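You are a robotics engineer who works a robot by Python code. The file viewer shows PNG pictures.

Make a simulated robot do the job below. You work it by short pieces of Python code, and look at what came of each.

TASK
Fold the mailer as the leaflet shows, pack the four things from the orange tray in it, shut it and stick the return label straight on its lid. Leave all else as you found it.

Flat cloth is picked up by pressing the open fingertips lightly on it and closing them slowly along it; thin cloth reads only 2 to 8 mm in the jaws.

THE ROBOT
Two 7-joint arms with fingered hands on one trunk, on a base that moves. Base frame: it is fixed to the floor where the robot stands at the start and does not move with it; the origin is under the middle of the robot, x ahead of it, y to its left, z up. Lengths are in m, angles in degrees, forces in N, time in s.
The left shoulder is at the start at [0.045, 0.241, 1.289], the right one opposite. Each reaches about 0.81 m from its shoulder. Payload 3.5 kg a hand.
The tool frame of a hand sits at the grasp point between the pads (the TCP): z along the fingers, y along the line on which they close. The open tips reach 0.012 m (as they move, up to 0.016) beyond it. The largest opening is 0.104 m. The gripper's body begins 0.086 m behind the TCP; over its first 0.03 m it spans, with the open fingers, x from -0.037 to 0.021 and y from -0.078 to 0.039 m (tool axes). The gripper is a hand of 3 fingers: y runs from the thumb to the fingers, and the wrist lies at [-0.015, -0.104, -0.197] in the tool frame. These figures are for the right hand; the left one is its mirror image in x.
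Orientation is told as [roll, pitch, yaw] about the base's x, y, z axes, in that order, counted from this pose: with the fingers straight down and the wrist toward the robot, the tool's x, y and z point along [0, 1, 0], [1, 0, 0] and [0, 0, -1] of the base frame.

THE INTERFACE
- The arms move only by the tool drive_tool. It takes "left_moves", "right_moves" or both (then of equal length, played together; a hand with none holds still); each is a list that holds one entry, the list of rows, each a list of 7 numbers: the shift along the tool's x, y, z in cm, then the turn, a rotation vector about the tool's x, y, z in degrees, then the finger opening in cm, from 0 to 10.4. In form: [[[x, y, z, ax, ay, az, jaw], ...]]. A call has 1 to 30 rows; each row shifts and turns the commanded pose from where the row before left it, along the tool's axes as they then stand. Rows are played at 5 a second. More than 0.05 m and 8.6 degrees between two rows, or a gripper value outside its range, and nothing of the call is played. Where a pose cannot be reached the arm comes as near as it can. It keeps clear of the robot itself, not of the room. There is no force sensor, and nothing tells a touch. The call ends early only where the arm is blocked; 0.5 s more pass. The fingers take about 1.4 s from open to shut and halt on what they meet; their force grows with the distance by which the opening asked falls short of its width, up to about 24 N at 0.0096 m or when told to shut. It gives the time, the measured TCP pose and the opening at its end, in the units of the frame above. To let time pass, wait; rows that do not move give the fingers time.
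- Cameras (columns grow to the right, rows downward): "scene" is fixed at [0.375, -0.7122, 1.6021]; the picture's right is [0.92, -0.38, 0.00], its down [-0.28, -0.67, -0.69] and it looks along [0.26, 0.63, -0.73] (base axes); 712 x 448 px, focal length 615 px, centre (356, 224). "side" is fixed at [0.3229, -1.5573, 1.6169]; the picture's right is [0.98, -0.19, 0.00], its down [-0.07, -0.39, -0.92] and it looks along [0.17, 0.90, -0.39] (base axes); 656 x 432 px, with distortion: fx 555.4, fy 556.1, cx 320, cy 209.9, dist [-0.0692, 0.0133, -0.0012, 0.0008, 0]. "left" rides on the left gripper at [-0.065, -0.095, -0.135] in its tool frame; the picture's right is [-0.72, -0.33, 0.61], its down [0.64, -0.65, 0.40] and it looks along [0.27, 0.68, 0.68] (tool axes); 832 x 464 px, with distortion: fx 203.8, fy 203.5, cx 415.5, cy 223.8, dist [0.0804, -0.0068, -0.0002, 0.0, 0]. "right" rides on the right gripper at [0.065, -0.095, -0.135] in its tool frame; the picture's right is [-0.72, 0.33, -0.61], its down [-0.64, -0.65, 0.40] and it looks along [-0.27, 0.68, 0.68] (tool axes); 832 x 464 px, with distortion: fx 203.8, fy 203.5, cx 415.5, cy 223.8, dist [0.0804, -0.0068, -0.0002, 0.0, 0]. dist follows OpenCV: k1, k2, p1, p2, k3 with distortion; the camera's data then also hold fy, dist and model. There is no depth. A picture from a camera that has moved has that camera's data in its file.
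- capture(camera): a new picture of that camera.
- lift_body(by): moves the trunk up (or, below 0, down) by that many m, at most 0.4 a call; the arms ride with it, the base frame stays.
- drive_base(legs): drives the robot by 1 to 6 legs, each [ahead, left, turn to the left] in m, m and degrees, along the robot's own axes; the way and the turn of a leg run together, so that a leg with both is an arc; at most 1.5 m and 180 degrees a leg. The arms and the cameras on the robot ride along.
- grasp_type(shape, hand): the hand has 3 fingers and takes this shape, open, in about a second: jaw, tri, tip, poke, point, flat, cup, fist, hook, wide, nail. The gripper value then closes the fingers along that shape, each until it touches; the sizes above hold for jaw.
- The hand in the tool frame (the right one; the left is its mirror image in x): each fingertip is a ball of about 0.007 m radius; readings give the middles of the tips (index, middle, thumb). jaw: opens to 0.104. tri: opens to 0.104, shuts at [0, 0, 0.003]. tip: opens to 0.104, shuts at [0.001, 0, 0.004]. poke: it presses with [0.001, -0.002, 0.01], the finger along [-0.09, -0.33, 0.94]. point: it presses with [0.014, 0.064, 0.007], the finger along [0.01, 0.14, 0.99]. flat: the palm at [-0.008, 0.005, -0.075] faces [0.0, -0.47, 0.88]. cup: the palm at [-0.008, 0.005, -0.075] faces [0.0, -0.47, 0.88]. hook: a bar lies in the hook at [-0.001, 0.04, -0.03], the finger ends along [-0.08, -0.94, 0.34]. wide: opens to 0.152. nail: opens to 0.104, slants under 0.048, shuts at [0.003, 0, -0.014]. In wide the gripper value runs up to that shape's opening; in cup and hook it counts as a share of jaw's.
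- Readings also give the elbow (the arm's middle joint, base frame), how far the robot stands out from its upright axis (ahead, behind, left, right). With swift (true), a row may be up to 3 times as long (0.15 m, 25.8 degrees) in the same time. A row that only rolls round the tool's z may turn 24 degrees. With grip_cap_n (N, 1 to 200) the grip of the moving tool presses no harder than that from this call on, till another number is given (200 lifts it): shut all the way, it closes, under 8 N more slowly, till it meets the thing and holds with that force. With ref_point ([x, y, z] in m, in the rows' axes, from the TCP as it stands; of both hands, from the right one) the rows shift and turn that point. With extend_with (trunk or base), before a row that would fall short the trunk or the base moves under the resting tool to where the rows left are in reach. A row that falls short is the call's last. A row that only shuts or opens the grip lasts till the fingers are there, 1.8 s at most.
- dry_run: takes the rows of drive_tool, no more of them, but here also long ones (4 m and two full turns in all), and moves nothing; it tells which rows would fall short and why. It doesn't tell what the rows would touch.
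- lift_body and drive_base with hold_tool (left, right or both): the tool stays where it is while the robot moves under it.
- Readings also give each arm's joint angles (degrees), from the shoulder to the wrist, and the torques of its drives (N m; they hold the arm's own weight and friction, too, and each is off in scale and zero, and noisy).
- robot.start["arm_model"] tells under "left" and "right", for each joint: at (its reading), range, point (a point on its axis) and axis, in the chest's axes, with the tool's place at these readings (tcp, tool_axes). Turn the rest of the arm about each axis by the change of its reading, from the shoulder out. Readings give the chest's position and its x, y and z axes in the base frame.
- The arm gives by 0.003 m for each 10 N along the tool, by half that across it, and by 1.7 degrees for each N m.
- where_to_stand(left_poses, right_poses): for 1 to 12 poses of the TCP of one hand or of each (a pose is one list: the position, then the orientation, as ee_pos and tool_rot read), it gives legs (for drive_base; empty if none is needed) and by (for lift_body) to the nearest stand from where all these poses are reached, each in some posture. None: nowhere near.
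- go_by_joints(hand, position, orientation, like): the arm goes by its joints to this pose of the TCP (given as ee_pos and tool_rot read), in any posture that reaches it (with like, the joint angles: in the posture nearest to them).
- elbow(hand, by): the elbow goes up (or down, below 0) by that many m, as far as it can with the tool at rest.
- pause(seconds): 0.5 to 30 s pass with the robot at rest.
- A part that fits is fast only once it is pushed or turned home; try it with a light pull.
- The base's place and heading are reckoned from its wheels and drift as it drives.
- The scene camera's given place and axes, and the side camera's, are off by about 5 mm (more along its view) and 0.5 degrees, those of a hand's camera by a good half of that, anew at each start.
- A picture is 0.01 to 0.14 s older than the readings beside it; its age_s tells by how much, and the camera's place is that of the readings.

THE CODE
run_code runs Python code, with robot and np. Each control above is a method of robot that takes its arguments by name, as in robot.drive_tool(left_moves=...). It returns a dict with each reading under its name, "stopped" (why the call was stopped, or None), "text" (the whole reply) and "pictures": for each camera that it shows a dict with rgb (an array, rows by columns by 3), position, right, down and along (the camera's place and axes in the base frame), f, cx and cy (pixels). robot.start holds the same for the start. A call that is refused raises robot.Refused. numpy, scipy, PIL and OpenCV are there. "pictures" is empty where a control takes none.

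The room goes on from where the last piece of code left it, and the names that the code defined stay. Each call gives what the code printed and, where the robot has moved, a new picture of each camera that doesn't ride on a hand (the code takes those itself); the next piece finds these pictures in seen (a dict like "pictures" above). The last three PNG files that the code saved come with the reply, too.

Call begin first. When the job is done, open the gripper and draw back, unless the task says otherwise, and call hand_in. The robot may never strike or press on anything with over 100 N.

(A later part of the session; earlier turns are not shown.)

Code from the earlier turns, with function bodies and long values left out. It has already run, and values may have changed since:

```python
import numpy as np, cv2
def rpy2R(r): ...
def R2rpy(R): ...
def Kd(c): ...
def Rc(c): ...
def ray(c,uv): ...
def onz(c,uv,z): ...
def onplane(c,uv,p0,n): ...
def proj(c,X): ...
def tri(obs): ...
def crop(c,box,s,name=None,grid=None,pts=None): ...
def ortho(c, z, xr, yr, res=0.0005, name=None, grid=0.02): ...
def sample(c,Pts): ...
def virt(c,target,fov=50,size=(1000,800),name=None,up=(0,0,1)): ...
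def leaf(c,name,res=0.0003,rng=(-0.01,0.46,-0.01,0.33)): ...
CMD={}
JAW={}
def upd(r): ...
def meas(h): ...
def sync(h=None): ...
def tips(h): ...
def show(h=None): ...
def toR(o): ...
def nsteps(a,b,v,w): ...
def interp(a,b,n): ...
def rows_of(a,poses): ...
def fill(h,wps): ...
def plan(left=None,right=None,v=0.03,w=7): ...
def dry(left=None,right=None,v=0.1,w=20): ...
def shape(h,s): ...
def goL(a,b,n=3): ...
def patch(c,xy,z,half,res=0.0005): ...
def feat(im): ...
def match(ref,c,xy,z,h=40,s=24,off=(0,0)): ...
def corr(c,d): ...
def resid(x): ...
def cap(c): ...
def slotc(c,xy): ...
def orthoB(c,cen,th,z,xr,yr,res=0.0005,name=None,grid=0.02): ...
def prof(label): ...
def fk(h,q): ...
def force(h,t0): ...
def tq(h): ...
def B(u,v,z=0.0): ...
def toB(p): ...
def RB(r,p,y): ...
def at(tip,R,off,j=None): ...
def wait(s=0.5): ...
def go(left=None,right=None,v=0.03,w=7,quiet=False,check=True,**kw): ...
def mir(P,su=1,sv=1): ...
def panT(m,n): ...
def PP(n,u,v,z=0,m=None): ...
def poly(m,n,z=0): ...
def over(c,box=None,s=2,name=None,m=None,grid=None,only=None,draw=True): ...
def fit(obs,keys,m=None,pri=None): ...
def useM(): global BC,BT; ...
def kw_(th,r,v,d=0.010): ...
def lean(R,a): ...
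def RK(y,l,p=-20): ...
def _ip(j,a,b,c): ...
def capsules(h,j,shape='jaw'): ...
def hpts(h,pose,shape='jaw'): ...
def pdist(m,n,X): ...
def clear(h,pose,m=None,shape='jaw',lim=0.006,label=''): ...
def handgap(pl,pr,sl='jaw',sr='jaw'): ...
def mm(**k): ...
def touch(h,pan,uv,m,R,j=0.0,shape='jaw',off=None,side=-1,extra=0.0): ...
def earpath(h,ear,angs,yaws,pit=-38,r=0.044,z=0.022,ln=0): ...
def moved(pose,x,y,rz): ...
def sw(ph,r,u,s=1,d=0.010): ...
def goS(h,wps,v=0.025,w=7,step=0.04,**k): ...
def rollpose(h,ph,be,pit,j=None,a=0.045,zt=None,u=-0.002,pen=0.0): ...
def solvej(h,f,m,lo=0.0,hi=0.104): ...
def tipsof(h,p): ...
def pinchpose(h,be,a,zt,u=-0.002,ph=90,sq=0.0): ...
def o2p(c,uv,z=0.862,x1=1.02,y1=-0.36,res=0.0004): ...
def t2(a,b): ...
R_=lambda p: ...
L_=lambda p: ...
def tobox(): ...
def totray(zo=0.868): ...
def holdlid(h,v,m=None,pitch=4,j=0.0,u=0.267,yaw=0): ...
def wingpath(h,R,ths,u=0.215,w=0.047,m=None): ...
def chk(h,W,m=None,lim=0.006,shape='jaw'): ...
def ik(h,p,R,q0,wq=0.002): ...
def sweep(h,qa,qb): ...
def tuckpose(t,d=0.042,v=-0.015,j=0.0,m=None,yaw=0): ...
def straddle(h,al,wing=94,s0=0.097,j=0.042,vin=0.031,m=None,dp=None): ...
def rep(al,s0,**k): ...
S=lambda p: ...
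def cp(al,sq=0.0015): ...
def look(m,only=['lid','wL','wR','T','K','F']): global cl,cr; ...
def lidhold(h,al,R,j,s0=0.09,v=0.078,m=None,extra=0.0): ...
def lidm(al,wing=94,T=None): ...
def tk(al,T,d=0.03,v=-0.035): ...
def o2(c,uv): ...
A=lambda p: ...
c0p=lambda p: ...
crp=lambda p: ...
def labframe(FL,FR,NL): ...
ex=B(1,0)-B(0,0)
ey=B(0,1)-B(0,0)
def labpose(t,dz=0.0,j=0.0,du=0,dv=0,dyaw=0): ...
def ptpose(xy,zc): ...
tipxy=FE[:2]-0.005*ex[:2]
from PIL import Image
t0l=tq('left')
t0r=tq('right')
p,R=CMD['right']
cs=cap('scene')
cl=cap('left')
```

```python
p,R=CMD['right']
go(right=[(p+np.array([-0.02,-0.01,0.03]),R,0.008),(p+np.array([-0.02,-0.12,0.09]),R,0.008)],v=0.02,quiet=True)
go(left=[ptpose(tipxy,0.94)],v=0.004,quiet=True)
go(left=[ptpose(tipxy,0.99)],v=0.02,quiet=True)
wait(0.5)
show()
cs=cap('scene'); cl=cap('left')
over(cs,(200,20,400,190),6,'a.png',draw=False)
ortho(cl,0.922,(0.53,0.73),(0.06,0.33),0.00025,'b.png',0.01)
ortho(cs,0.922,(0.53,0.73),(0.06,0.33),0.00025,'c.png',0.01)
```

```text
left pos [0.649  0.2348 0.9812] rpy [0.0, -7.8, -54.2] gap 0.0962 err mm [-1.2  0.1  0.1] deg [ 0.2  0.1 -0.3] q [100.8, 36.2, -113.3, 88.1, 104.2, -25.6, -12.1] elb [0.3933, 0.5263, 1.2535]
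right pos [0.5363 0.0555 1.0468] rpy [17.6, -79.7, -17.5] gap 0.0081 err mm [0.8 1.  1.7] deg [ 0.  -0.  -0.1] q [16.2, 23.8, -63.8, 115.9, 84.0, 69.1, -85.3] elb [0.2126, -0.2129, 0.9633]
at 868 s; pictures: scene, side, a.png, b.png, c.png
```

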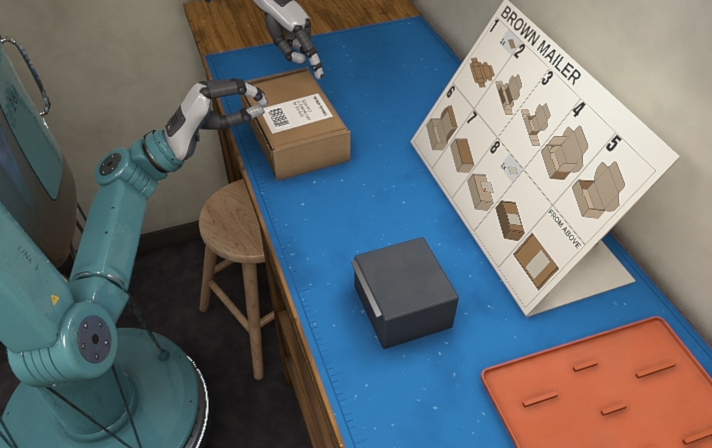

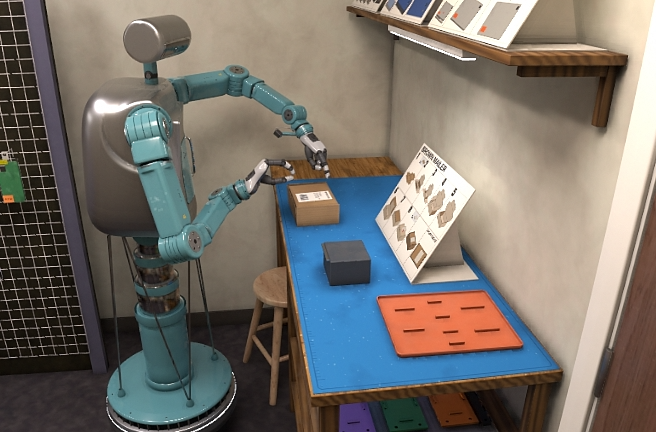

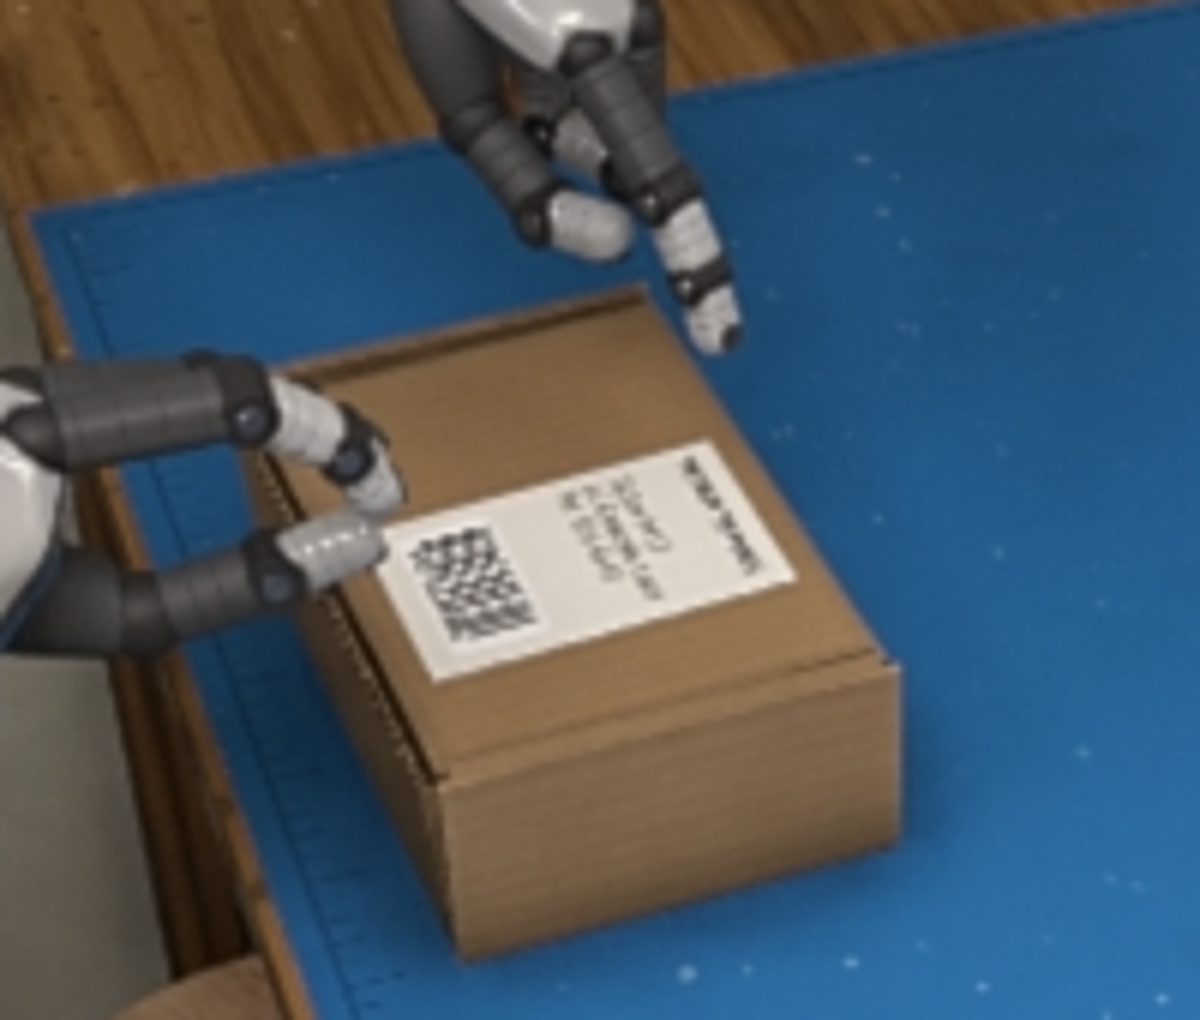

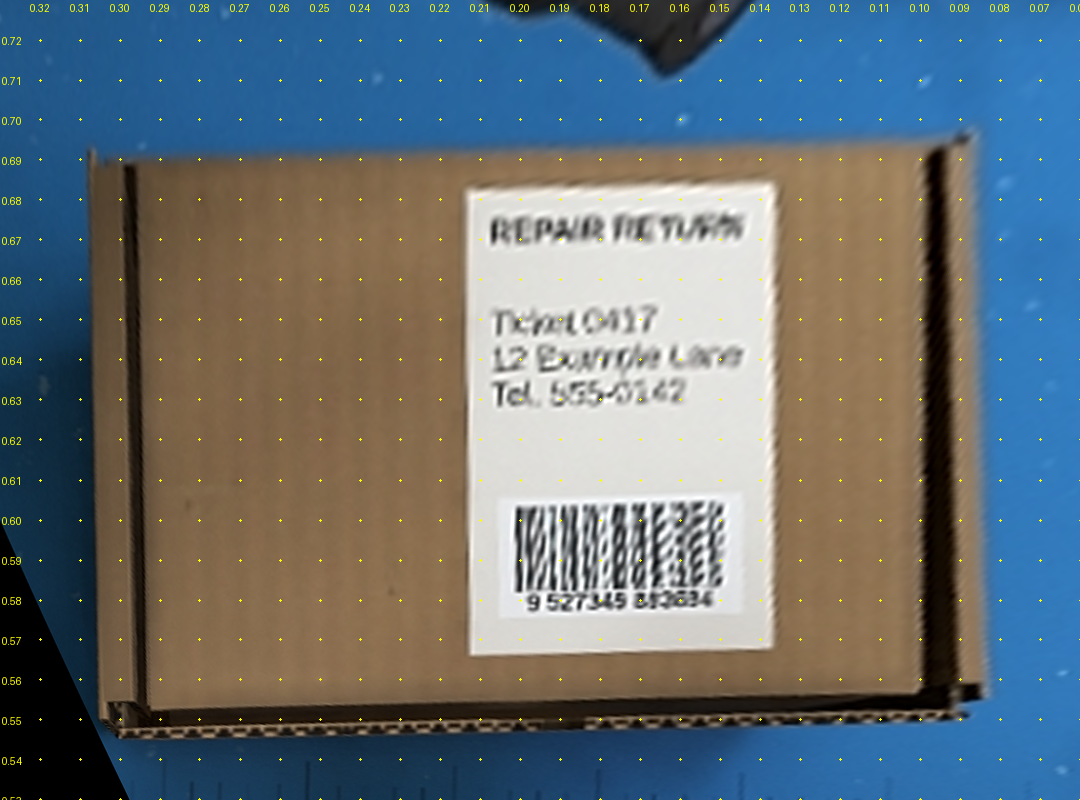

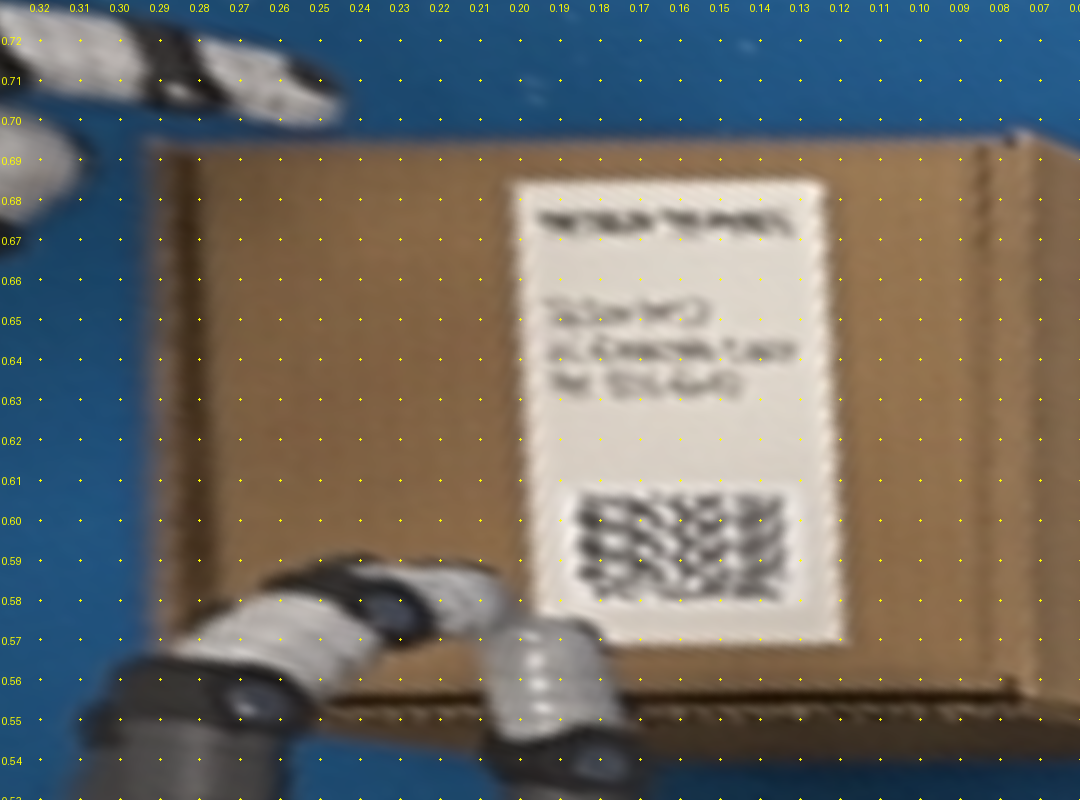

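```python
LCN=np.array([0.6255,0.175,0])
def lp(du,dv): return (LCN+du*ex+dv*ey)[:2]
def lidz(du): return 0.9215+0.022*du
def press(du,dv,F=4.5,maxd=0.008,hold=0.6):
    xy=lp(du,dv); z0=lidz(du)+0.007
    go(left=[ptpose(xy,z0+0.012),ptpose(xy,z0+0.004)],v=0.012,quiet=True)
    t0=tq('left'); out=[]
    z=z0+0.001
    while z>z0-maxd:
        z-=0.0015
        go(left=[ptpose(xy,z)],v=0.003,quiet=True)
        f=force('left',t0); out.append((round(z,4),round(tips('left')[0][2],4),np.round(f,1).tolist()))
        if abs(f[2])>F: break
    wait(hold)
    print(du,dv,out)
    return xy,z0
xy,z0=press(0,0)
cs=cap('scene'); cl=cap('left')
over(cs,(200,20,400,190),6,'a.png',draw=False)
virt(cl,(0.6,0.177,0.92),90,(1200,900),'b.png')
go(left=[ptpose(xy,z0+0.012)],v=0.005,quiet=True)
```

```text
0 0 [(0.928, np.float64(0.9278), [-2.2, 1.7, 2.9]), (0.9265, np.float64(0.9262), [-1.2, 0.9, 2.9]), (0.925, np.float64(0.925), [-1.0, 0.7, 3.7]), (0.9235, np.float64(0.926), [-1.2, 0.8, 5.6])]
at 874 s; pictures: scene, side, a.png, b.png
```

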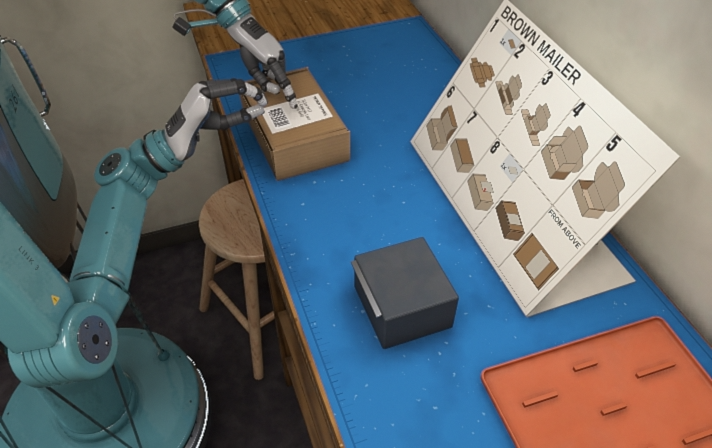

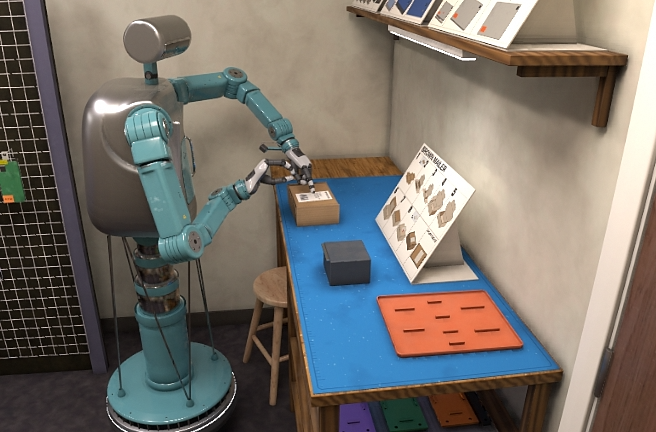

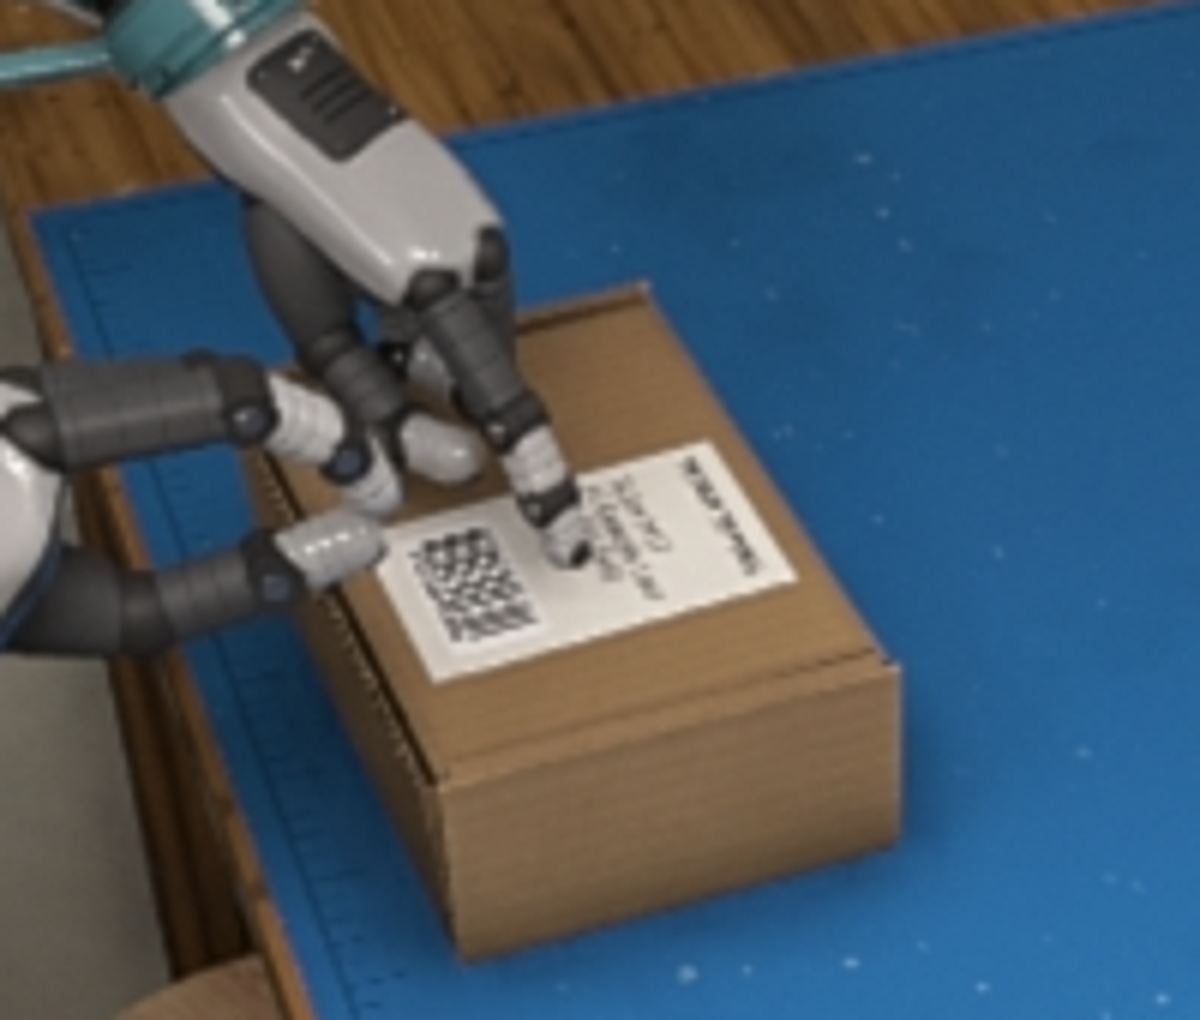

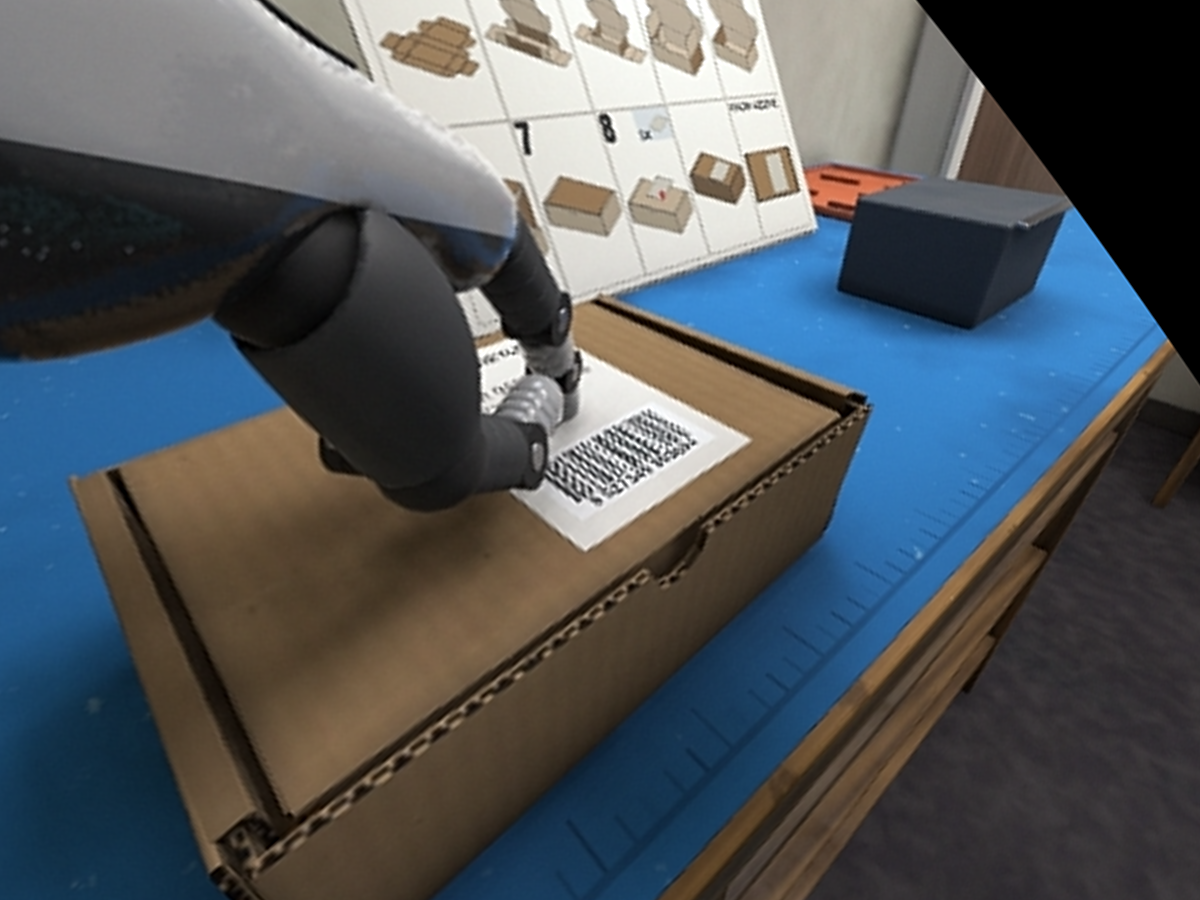

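```python
p,R=CMD['right']
go(right=[(np.array([0.56,-0.04,1.06]),R,0.008)],v=0.025,quiet=True)
def press2(du,dv,d=0.0058,hold=0.5):
    xy=lp(du,dv); z0=lidz(du)+0.007
    go(left=[ptpose(xy,z0+0.010),ptpose(xy,z0+0.003)],v=0.015,quiet=True)
    t0=tq('left')
    go(left=[ptpose(xy,z0-d)],v=0.003,quiet=True)
    wait(hold)
    f=force('left',t0); print(du,dv,'cmd',round(z0-d,4),'tip',tips('left')[0],np.round(f,1))
    go(left=[ptpose(xy,z0+0.010)],v=0.008,quiet=True)
for du,dv,d in [(0.025,0,0.0055),(0.048,0,0.005),(0.048,0.028,0.005),(0.048,-0.028,0.005)]:
    press2(du,dv,d)
cs=cap('scene')
over(cs,(200,20,400,190),6,'a.png',draw=False)
```

```text
0.025 0 cmd 0.9236 tip [0.6475 0.1741 0.9268] [-0.2 -0.2  4. ]
0.048 0 cmd 0.9246 tip [0.6716 0.1752 0.9272] [ 0.2 -0.8  3.6]
0.048 0.028 cmd 0.9246 tip [0.6704 0.2037 0.9256] [-0.   0.6  4. ]
0.048 -0.028 cmd 0.9246 tip [0.6707 0.146  0.9276] [-1.4  1.2  5.5]
at 888 s; pictures: scene, side, a.png
```

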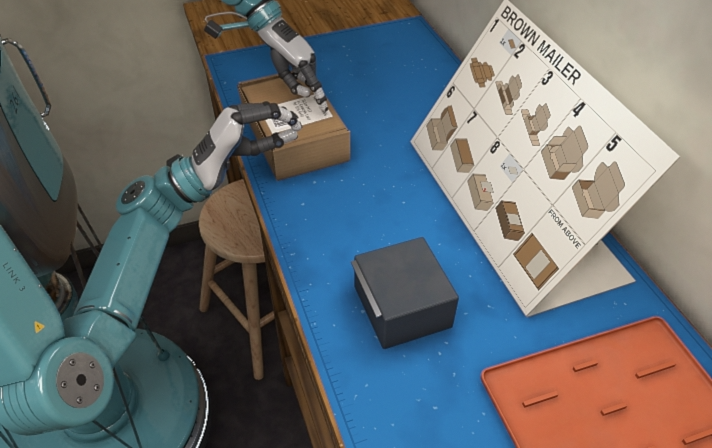

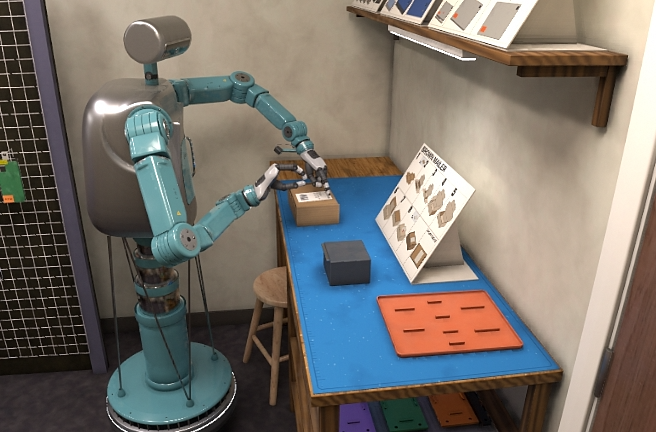

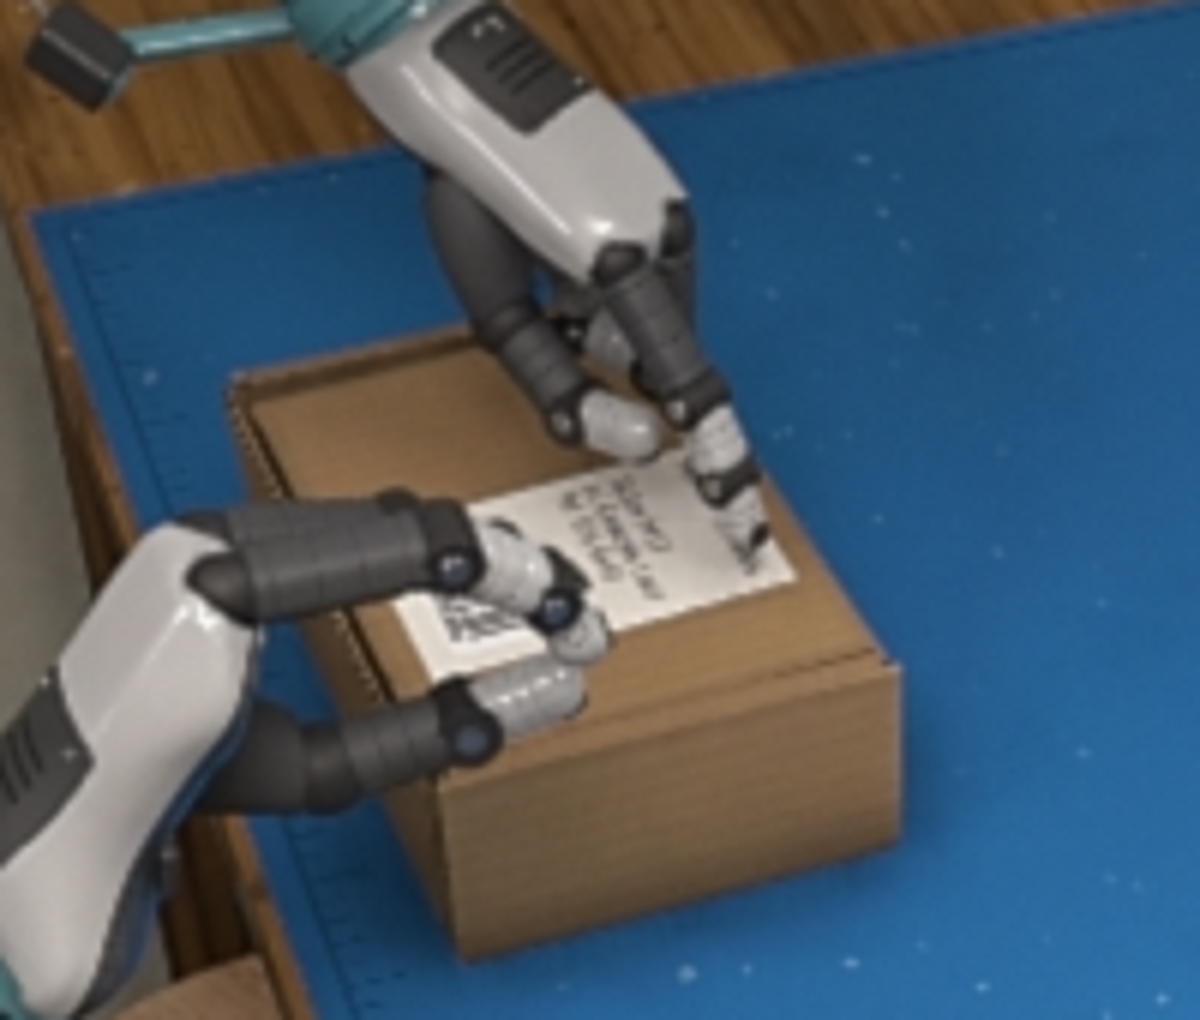

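```python
go(right=[(np.array([0.56,-0.10,1.08]),CMD['right'][1],0.008)],v=0.025,quiet=True)
for du,dv,d in [(0.024,-0.028,0.006),(0.0,-0.028,0.006),(-0.024,-0.028,0.006),(-0.048,-0.028,0.006),(-0.048,0,0.006),(-0.048,0.028,0.006),(-0.024,0.028,0.006),(0,0.028,0.006),(0.024,0.028,0.006),(-0.024,0,0.006),(0,0,0.0075)]:
    press2(du,dv,d)
cs=cap('scene')
over(cs,(200,20,400,190),6,'a.png',draw=False)
```

```text
0.024 -0.028 cmd 0.923 tip [0.6466 0.1475 0.9268] [1.5 0.3 3.6]
0.0 -0.028 cmd 0.9225 tip [0.6234 0.1485 0.926 ] [-0.2  0.3  5.4]
-0.024 -0.028 cmd 0.922 tip [0.5988 0.1478 0.9256] [0.3 1.3 5.4]
-0.048 -0.028 cmd 0.9214 tip [0.5746 0.1467 0.925 ] [0.8 0.1 3.7]
-0.048 0 cmd 0.9214 tip [0.5752 0.1751 0.9235] [ 0.9 -0.3  3.5]
-0.048 0.028 cmd 0.9214 tip [0.5726 0.2035 0.9234] [-1.   1.2  5.2]
-0.024 0.028 cmd 0.922 tip [0.5987 0.2007 0.9257] [ 1.3 -1.1  2.2]
0 0.028 cmd 0.9225 tip [0.6228 0.2024 0.9256] [ 1.2 -0.6  3.5]
0.024 0.028 cmd 0.923 tip [0.6457 0.2032 0.9272] [0.2 0.4 5.2]
-0.024 0 cmd 0.922 tip [0.5985 0.176  0.9241] [-0.7  0.8  6.3]
0 0 cmd 0.921 tip [0.6236 0.1737 0.9261] [ 0.3 -0.4  6.1]
at 926 s; pictures: scene, side, a.png
```

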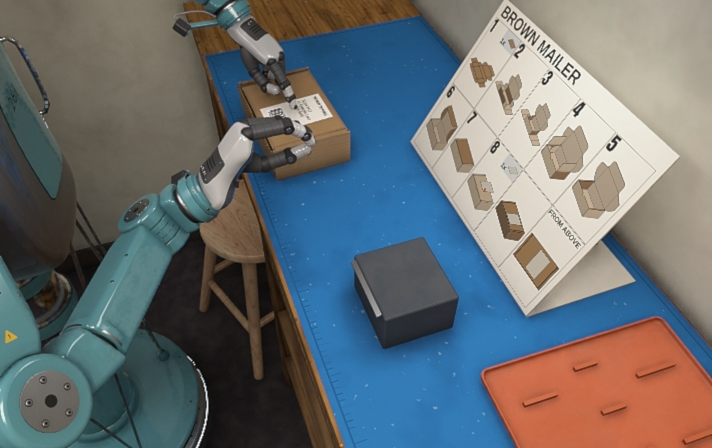

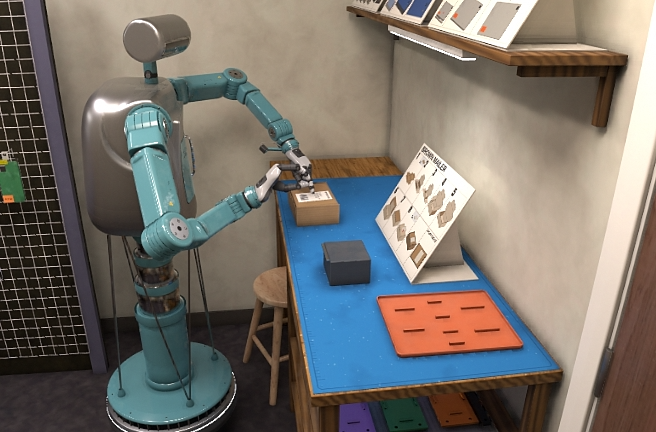

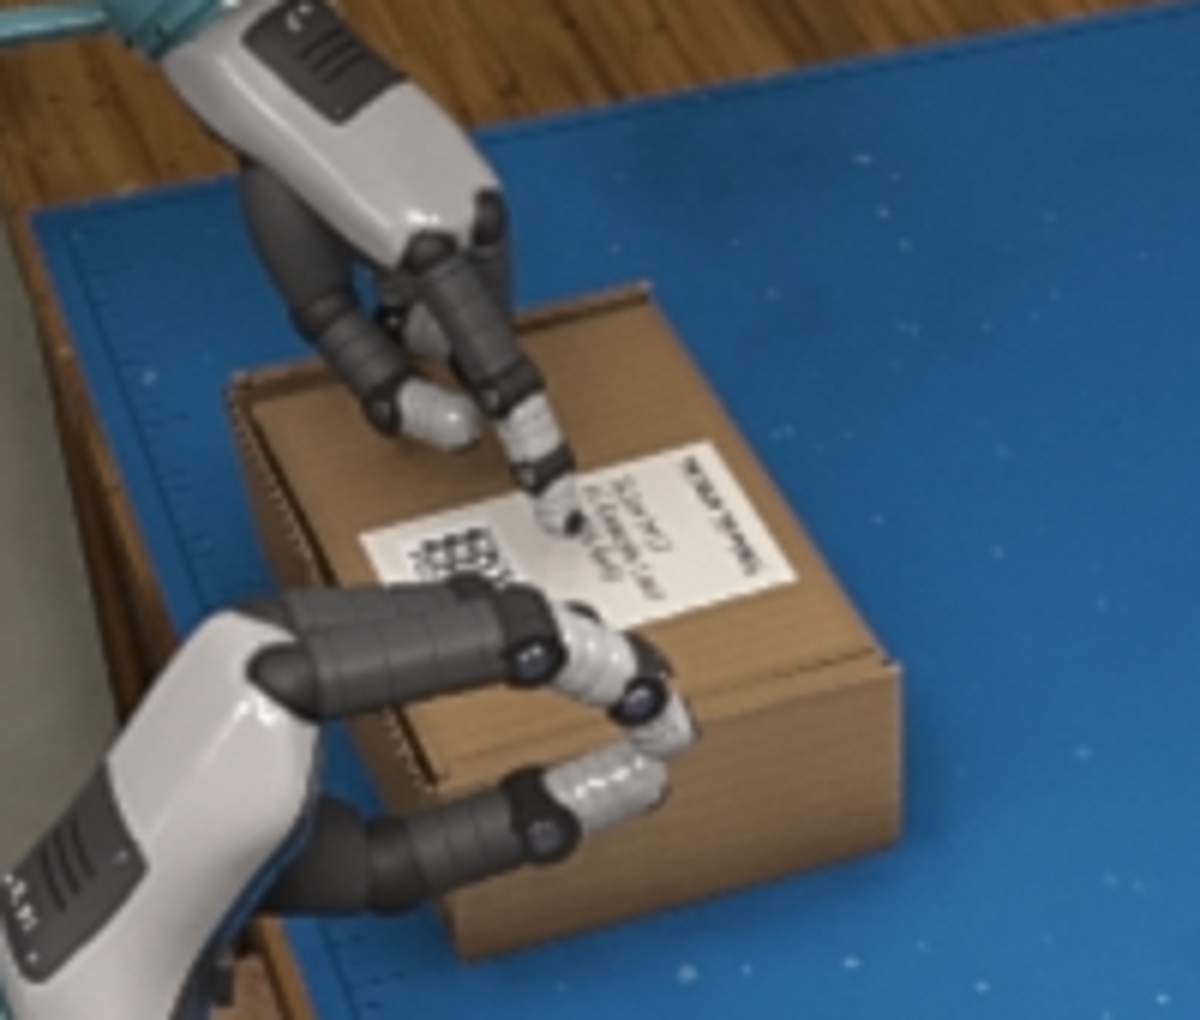

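```python
def look(name):
    go(left=[ptpose(lp(0,0),0.95),ptpose(tipxy,0.99)],v=0.02,quiet=True); wait(0.6)
    c=cap('left'); return c, ortho(c,0.921,(0.53,0.73),(0.06,0.33),0.00025,name,0.01)
c1,o1=look('a.png')
z0=lidz(0)+0.007
go(left=[ptpose(lp(0,0.008),z0+0.012),ptpose(lp(0,0.008),z0+0.003)],v=0.02,quiet=True)
t0=tq('left')
go(left=[ptpose(lp(0,0.008),z0-0.0045)],v=0.003,quiet=True)
print(tips('left')[0],force('left',t0))
go(left=[ptpose(lp(0,-0.006),z0-0.0045)],v=0.002,quiet=True)
print(tips('left')[0],force('left',t0))
go(left=[ptpose(lp(0,-0.006),z0+0.01)],v=0.004,quiet=True)
c2,o2=look('b.png')
```

```text
[0.6231 0.1832 0.9254] [ 1.7667 -0.6437  1.9548]
[0.6233 0.1705 0.9274] [ 1.7546 -0.656   1.1555]
at 936 s; pictures: scene, side, a.png, b.png
```

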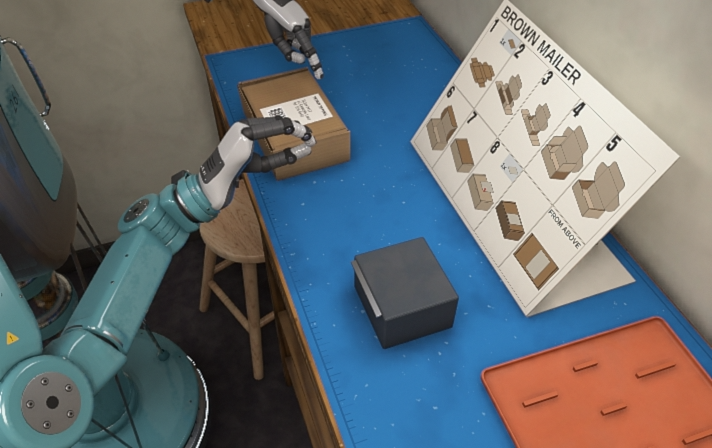

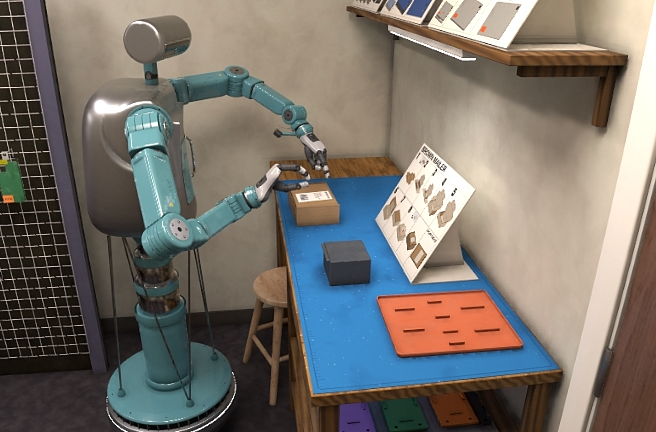

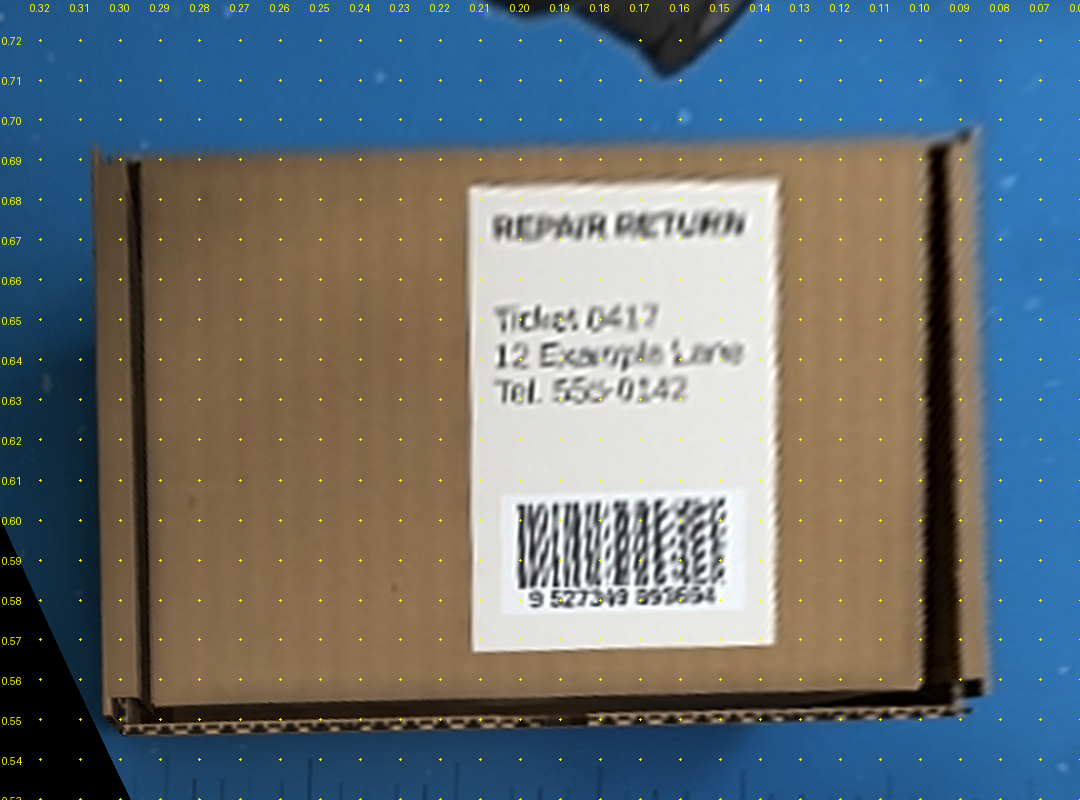

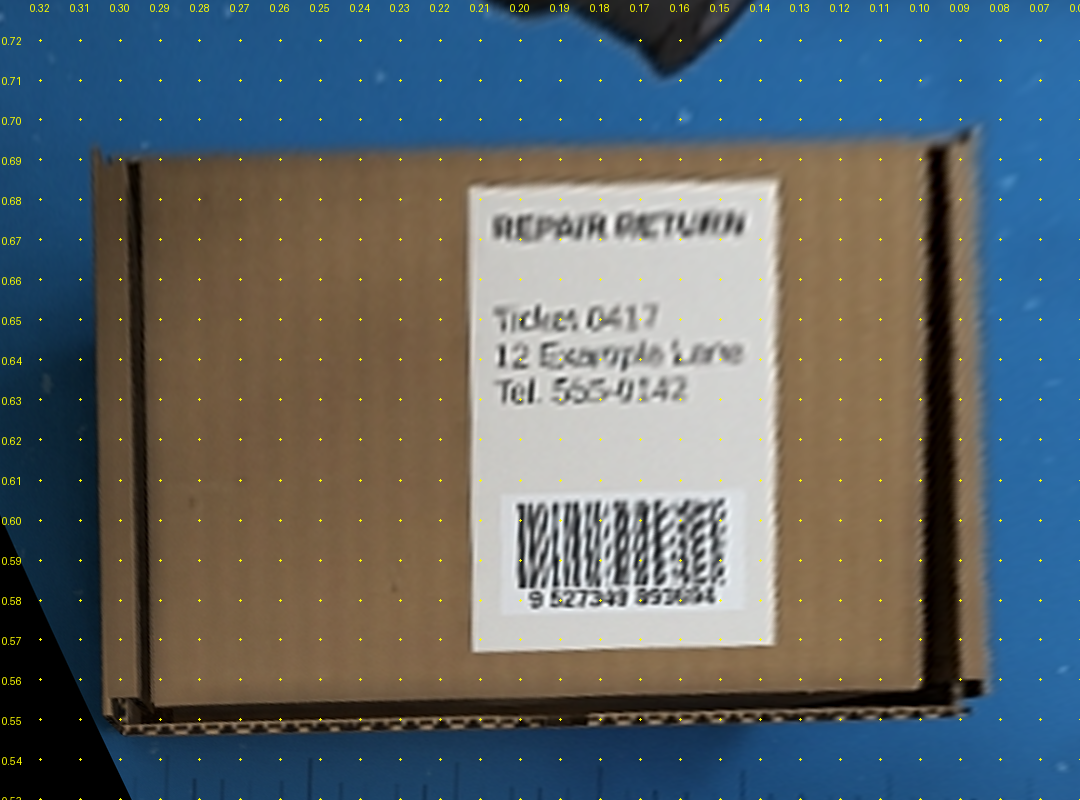

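```python
def stroke(du,d=0.0055):
    z0=lidz(du)+0.007
    go(left=[ptpose(lp(du,-0.032),z0+0.010),ptpose(lp(du,-0.032),z0+0.003)],v=0.02,quiet=True)
    t0=tq('left')
    go(left=[ptpose(lp(du,-0.032),z0-d)],v=0.003,quiet=True)
    f1=force('left',t0)
    go(left=[ptpose(lp(du,0.033),z0-d)],v=0.005,quiet=True)
    print(du,np.round(f1,1),np.round(force('left',t0),1),tips('left')[0])
    go(left=[ptpose(lp(du,0.033),z0+0.010)],v=0.006,quiet=True)
go(left=[ptpose(lp(0.036,-0.032),0.96)],v=0.02,quiet=True)
stroke(0.038)
c3,o3=look('a.png')
```

```text
0.038 [-1.3  1.   5.6] [ 1.5 -2.   4.3] [0.661  0.2081 0.9262]
at 945 s; pictures: scene, side, a.png
```

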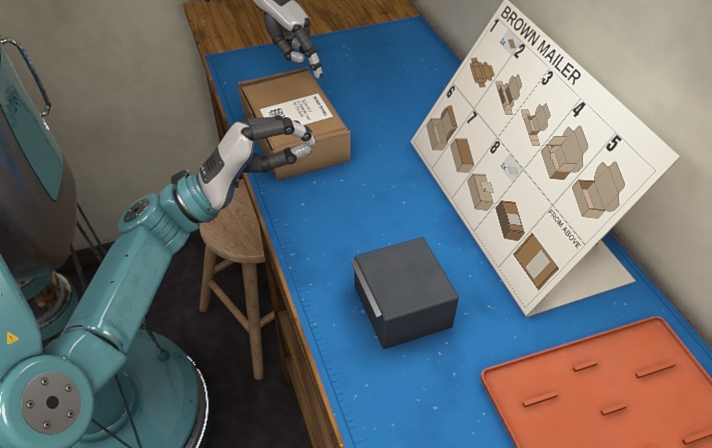

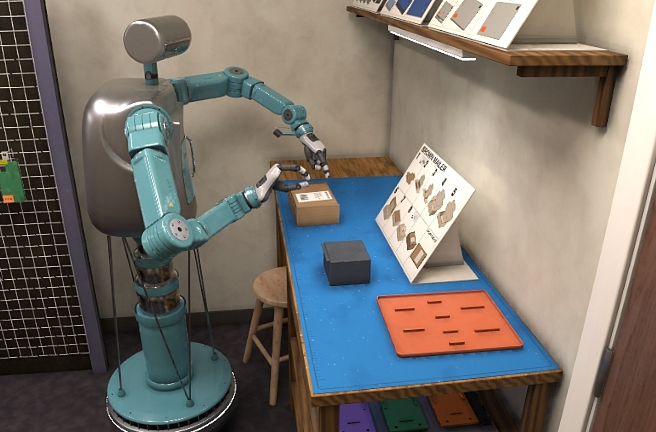

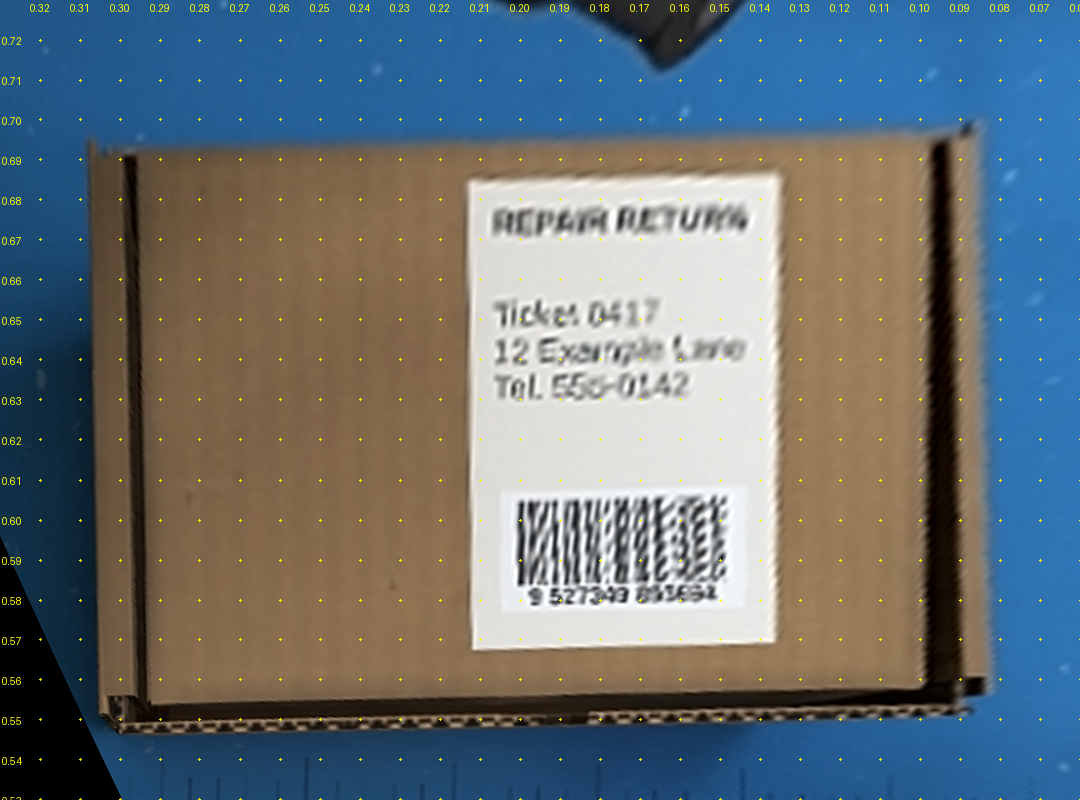

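```python
go(left=[ptpose(lp(0.052,-0.032),0.96)],v=0.02,quiet=True)
for du in (0.052,0.013,-0.013,-0.038,-0.052):
    stroke(du)
c4,o4=look('a.png')
```

```text
0.052 [-0.2  1.   4.5] [ 0.9 -2.1  4.7] [0.6758 0.2094 0.9268]
0.013 [-0.9  0.7  4.8] [ 0.5 -2.8  4.8] [0.6351 0.2103 0.9272]
-0.013 [ 0.6 -0.1  3. ] [-0.7 -2.1  4.8] [0.608  0.2114 0.9257]
-0.038 [ 0.5 -0.3  2.5] [ 0.4 -1.7  3.7] [0.5838 0.2135 0.9237]
-0.052 [ 0.6 -0.1  2.3] [-0.9  0.5  5.5] [0.5705 0.2132 0.9234]
at 980 s; pictures: scene, side, a.png
```

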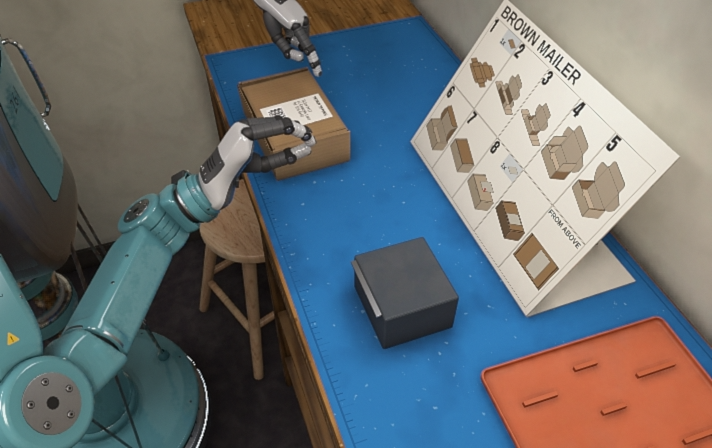

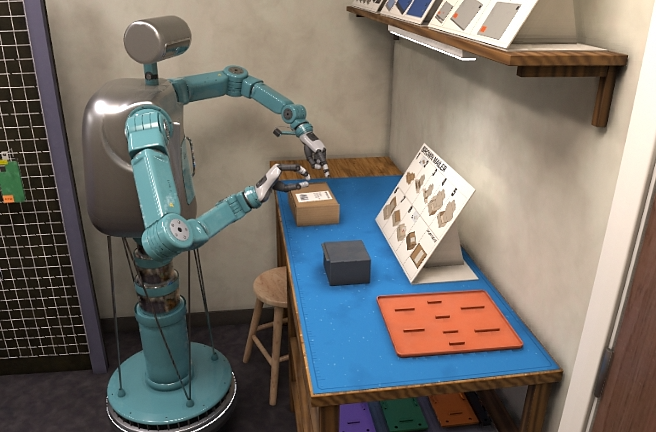

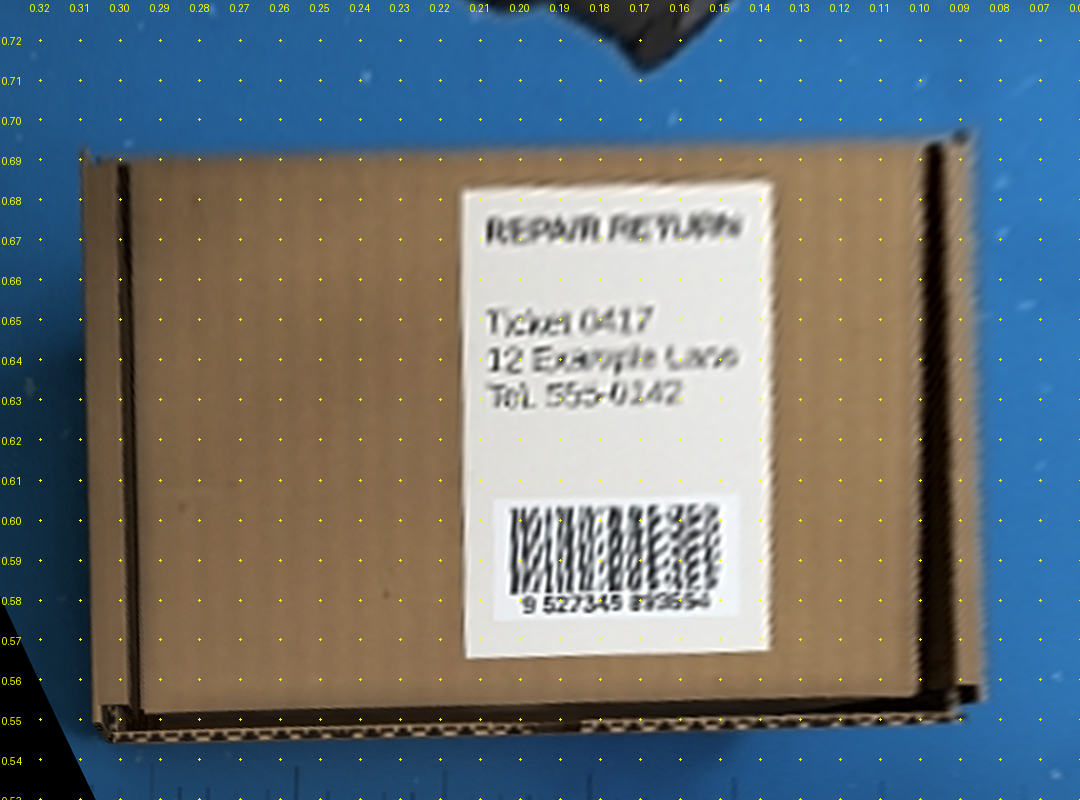

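```python
go(left=[((0.63,0.21,1.08),(0,10,-30),None)],v=0.02,quiet=True)
shape('left','jaw'); sync('left'); JAW['left']=0.104
go(right=[(CMD['right'][0]+np.array([0,-0.02,0.02]),CMD['right'][1],0.104)],v=0.02,quiet=True,grip_cap_n=200)
wait(1.5)
show()
cl=cap('left')
im=ortho(cl,0.921,(0.53,0.73),(0.06,0.33),0.00025,'a.png',0.01)
cs=cap('scene')
s0=robot.start['pictures']
print(s0.keys())
both=np.vstack([np.hstack([s0['scene']['rgb'],cs['rgb']])])
Image.fromarray(both).save('b.png')
sd=cap('side')
Image.fromarray(np.hstack([s0['side']['rgb'],sd['rgb']])).save('c.png')
```

```text
left pos [0.6282 0.2157 1.0813] rpy [-0.2, 10.3, -30.6] gap 0.0968 err mm [0.  0.  0.1] deg [0. 0. 0.] q [122.5, 23.3, -119.3, 88.3, 103.0, -50.2, 29.3] elb [0.3956, 0.465, 1.3574]
right pos [ 0.5593 -0.1198  1.1021] rpy [17.5, -79.8, -17.5] gap 0.0971 err mm [-0.7  0.2  2.1] deg [ 0.  -0.1 -0.2] q [13.7, 58.8, -48.6, 131.8, 100.3, 67.8, -69.9] elb [0.1969, -0.3645, 1.068]
dict_keys(['scene', 'right', 'left', 'side'])
at 986 s; pictures: scene, side, a.png, b.png, c.png
```

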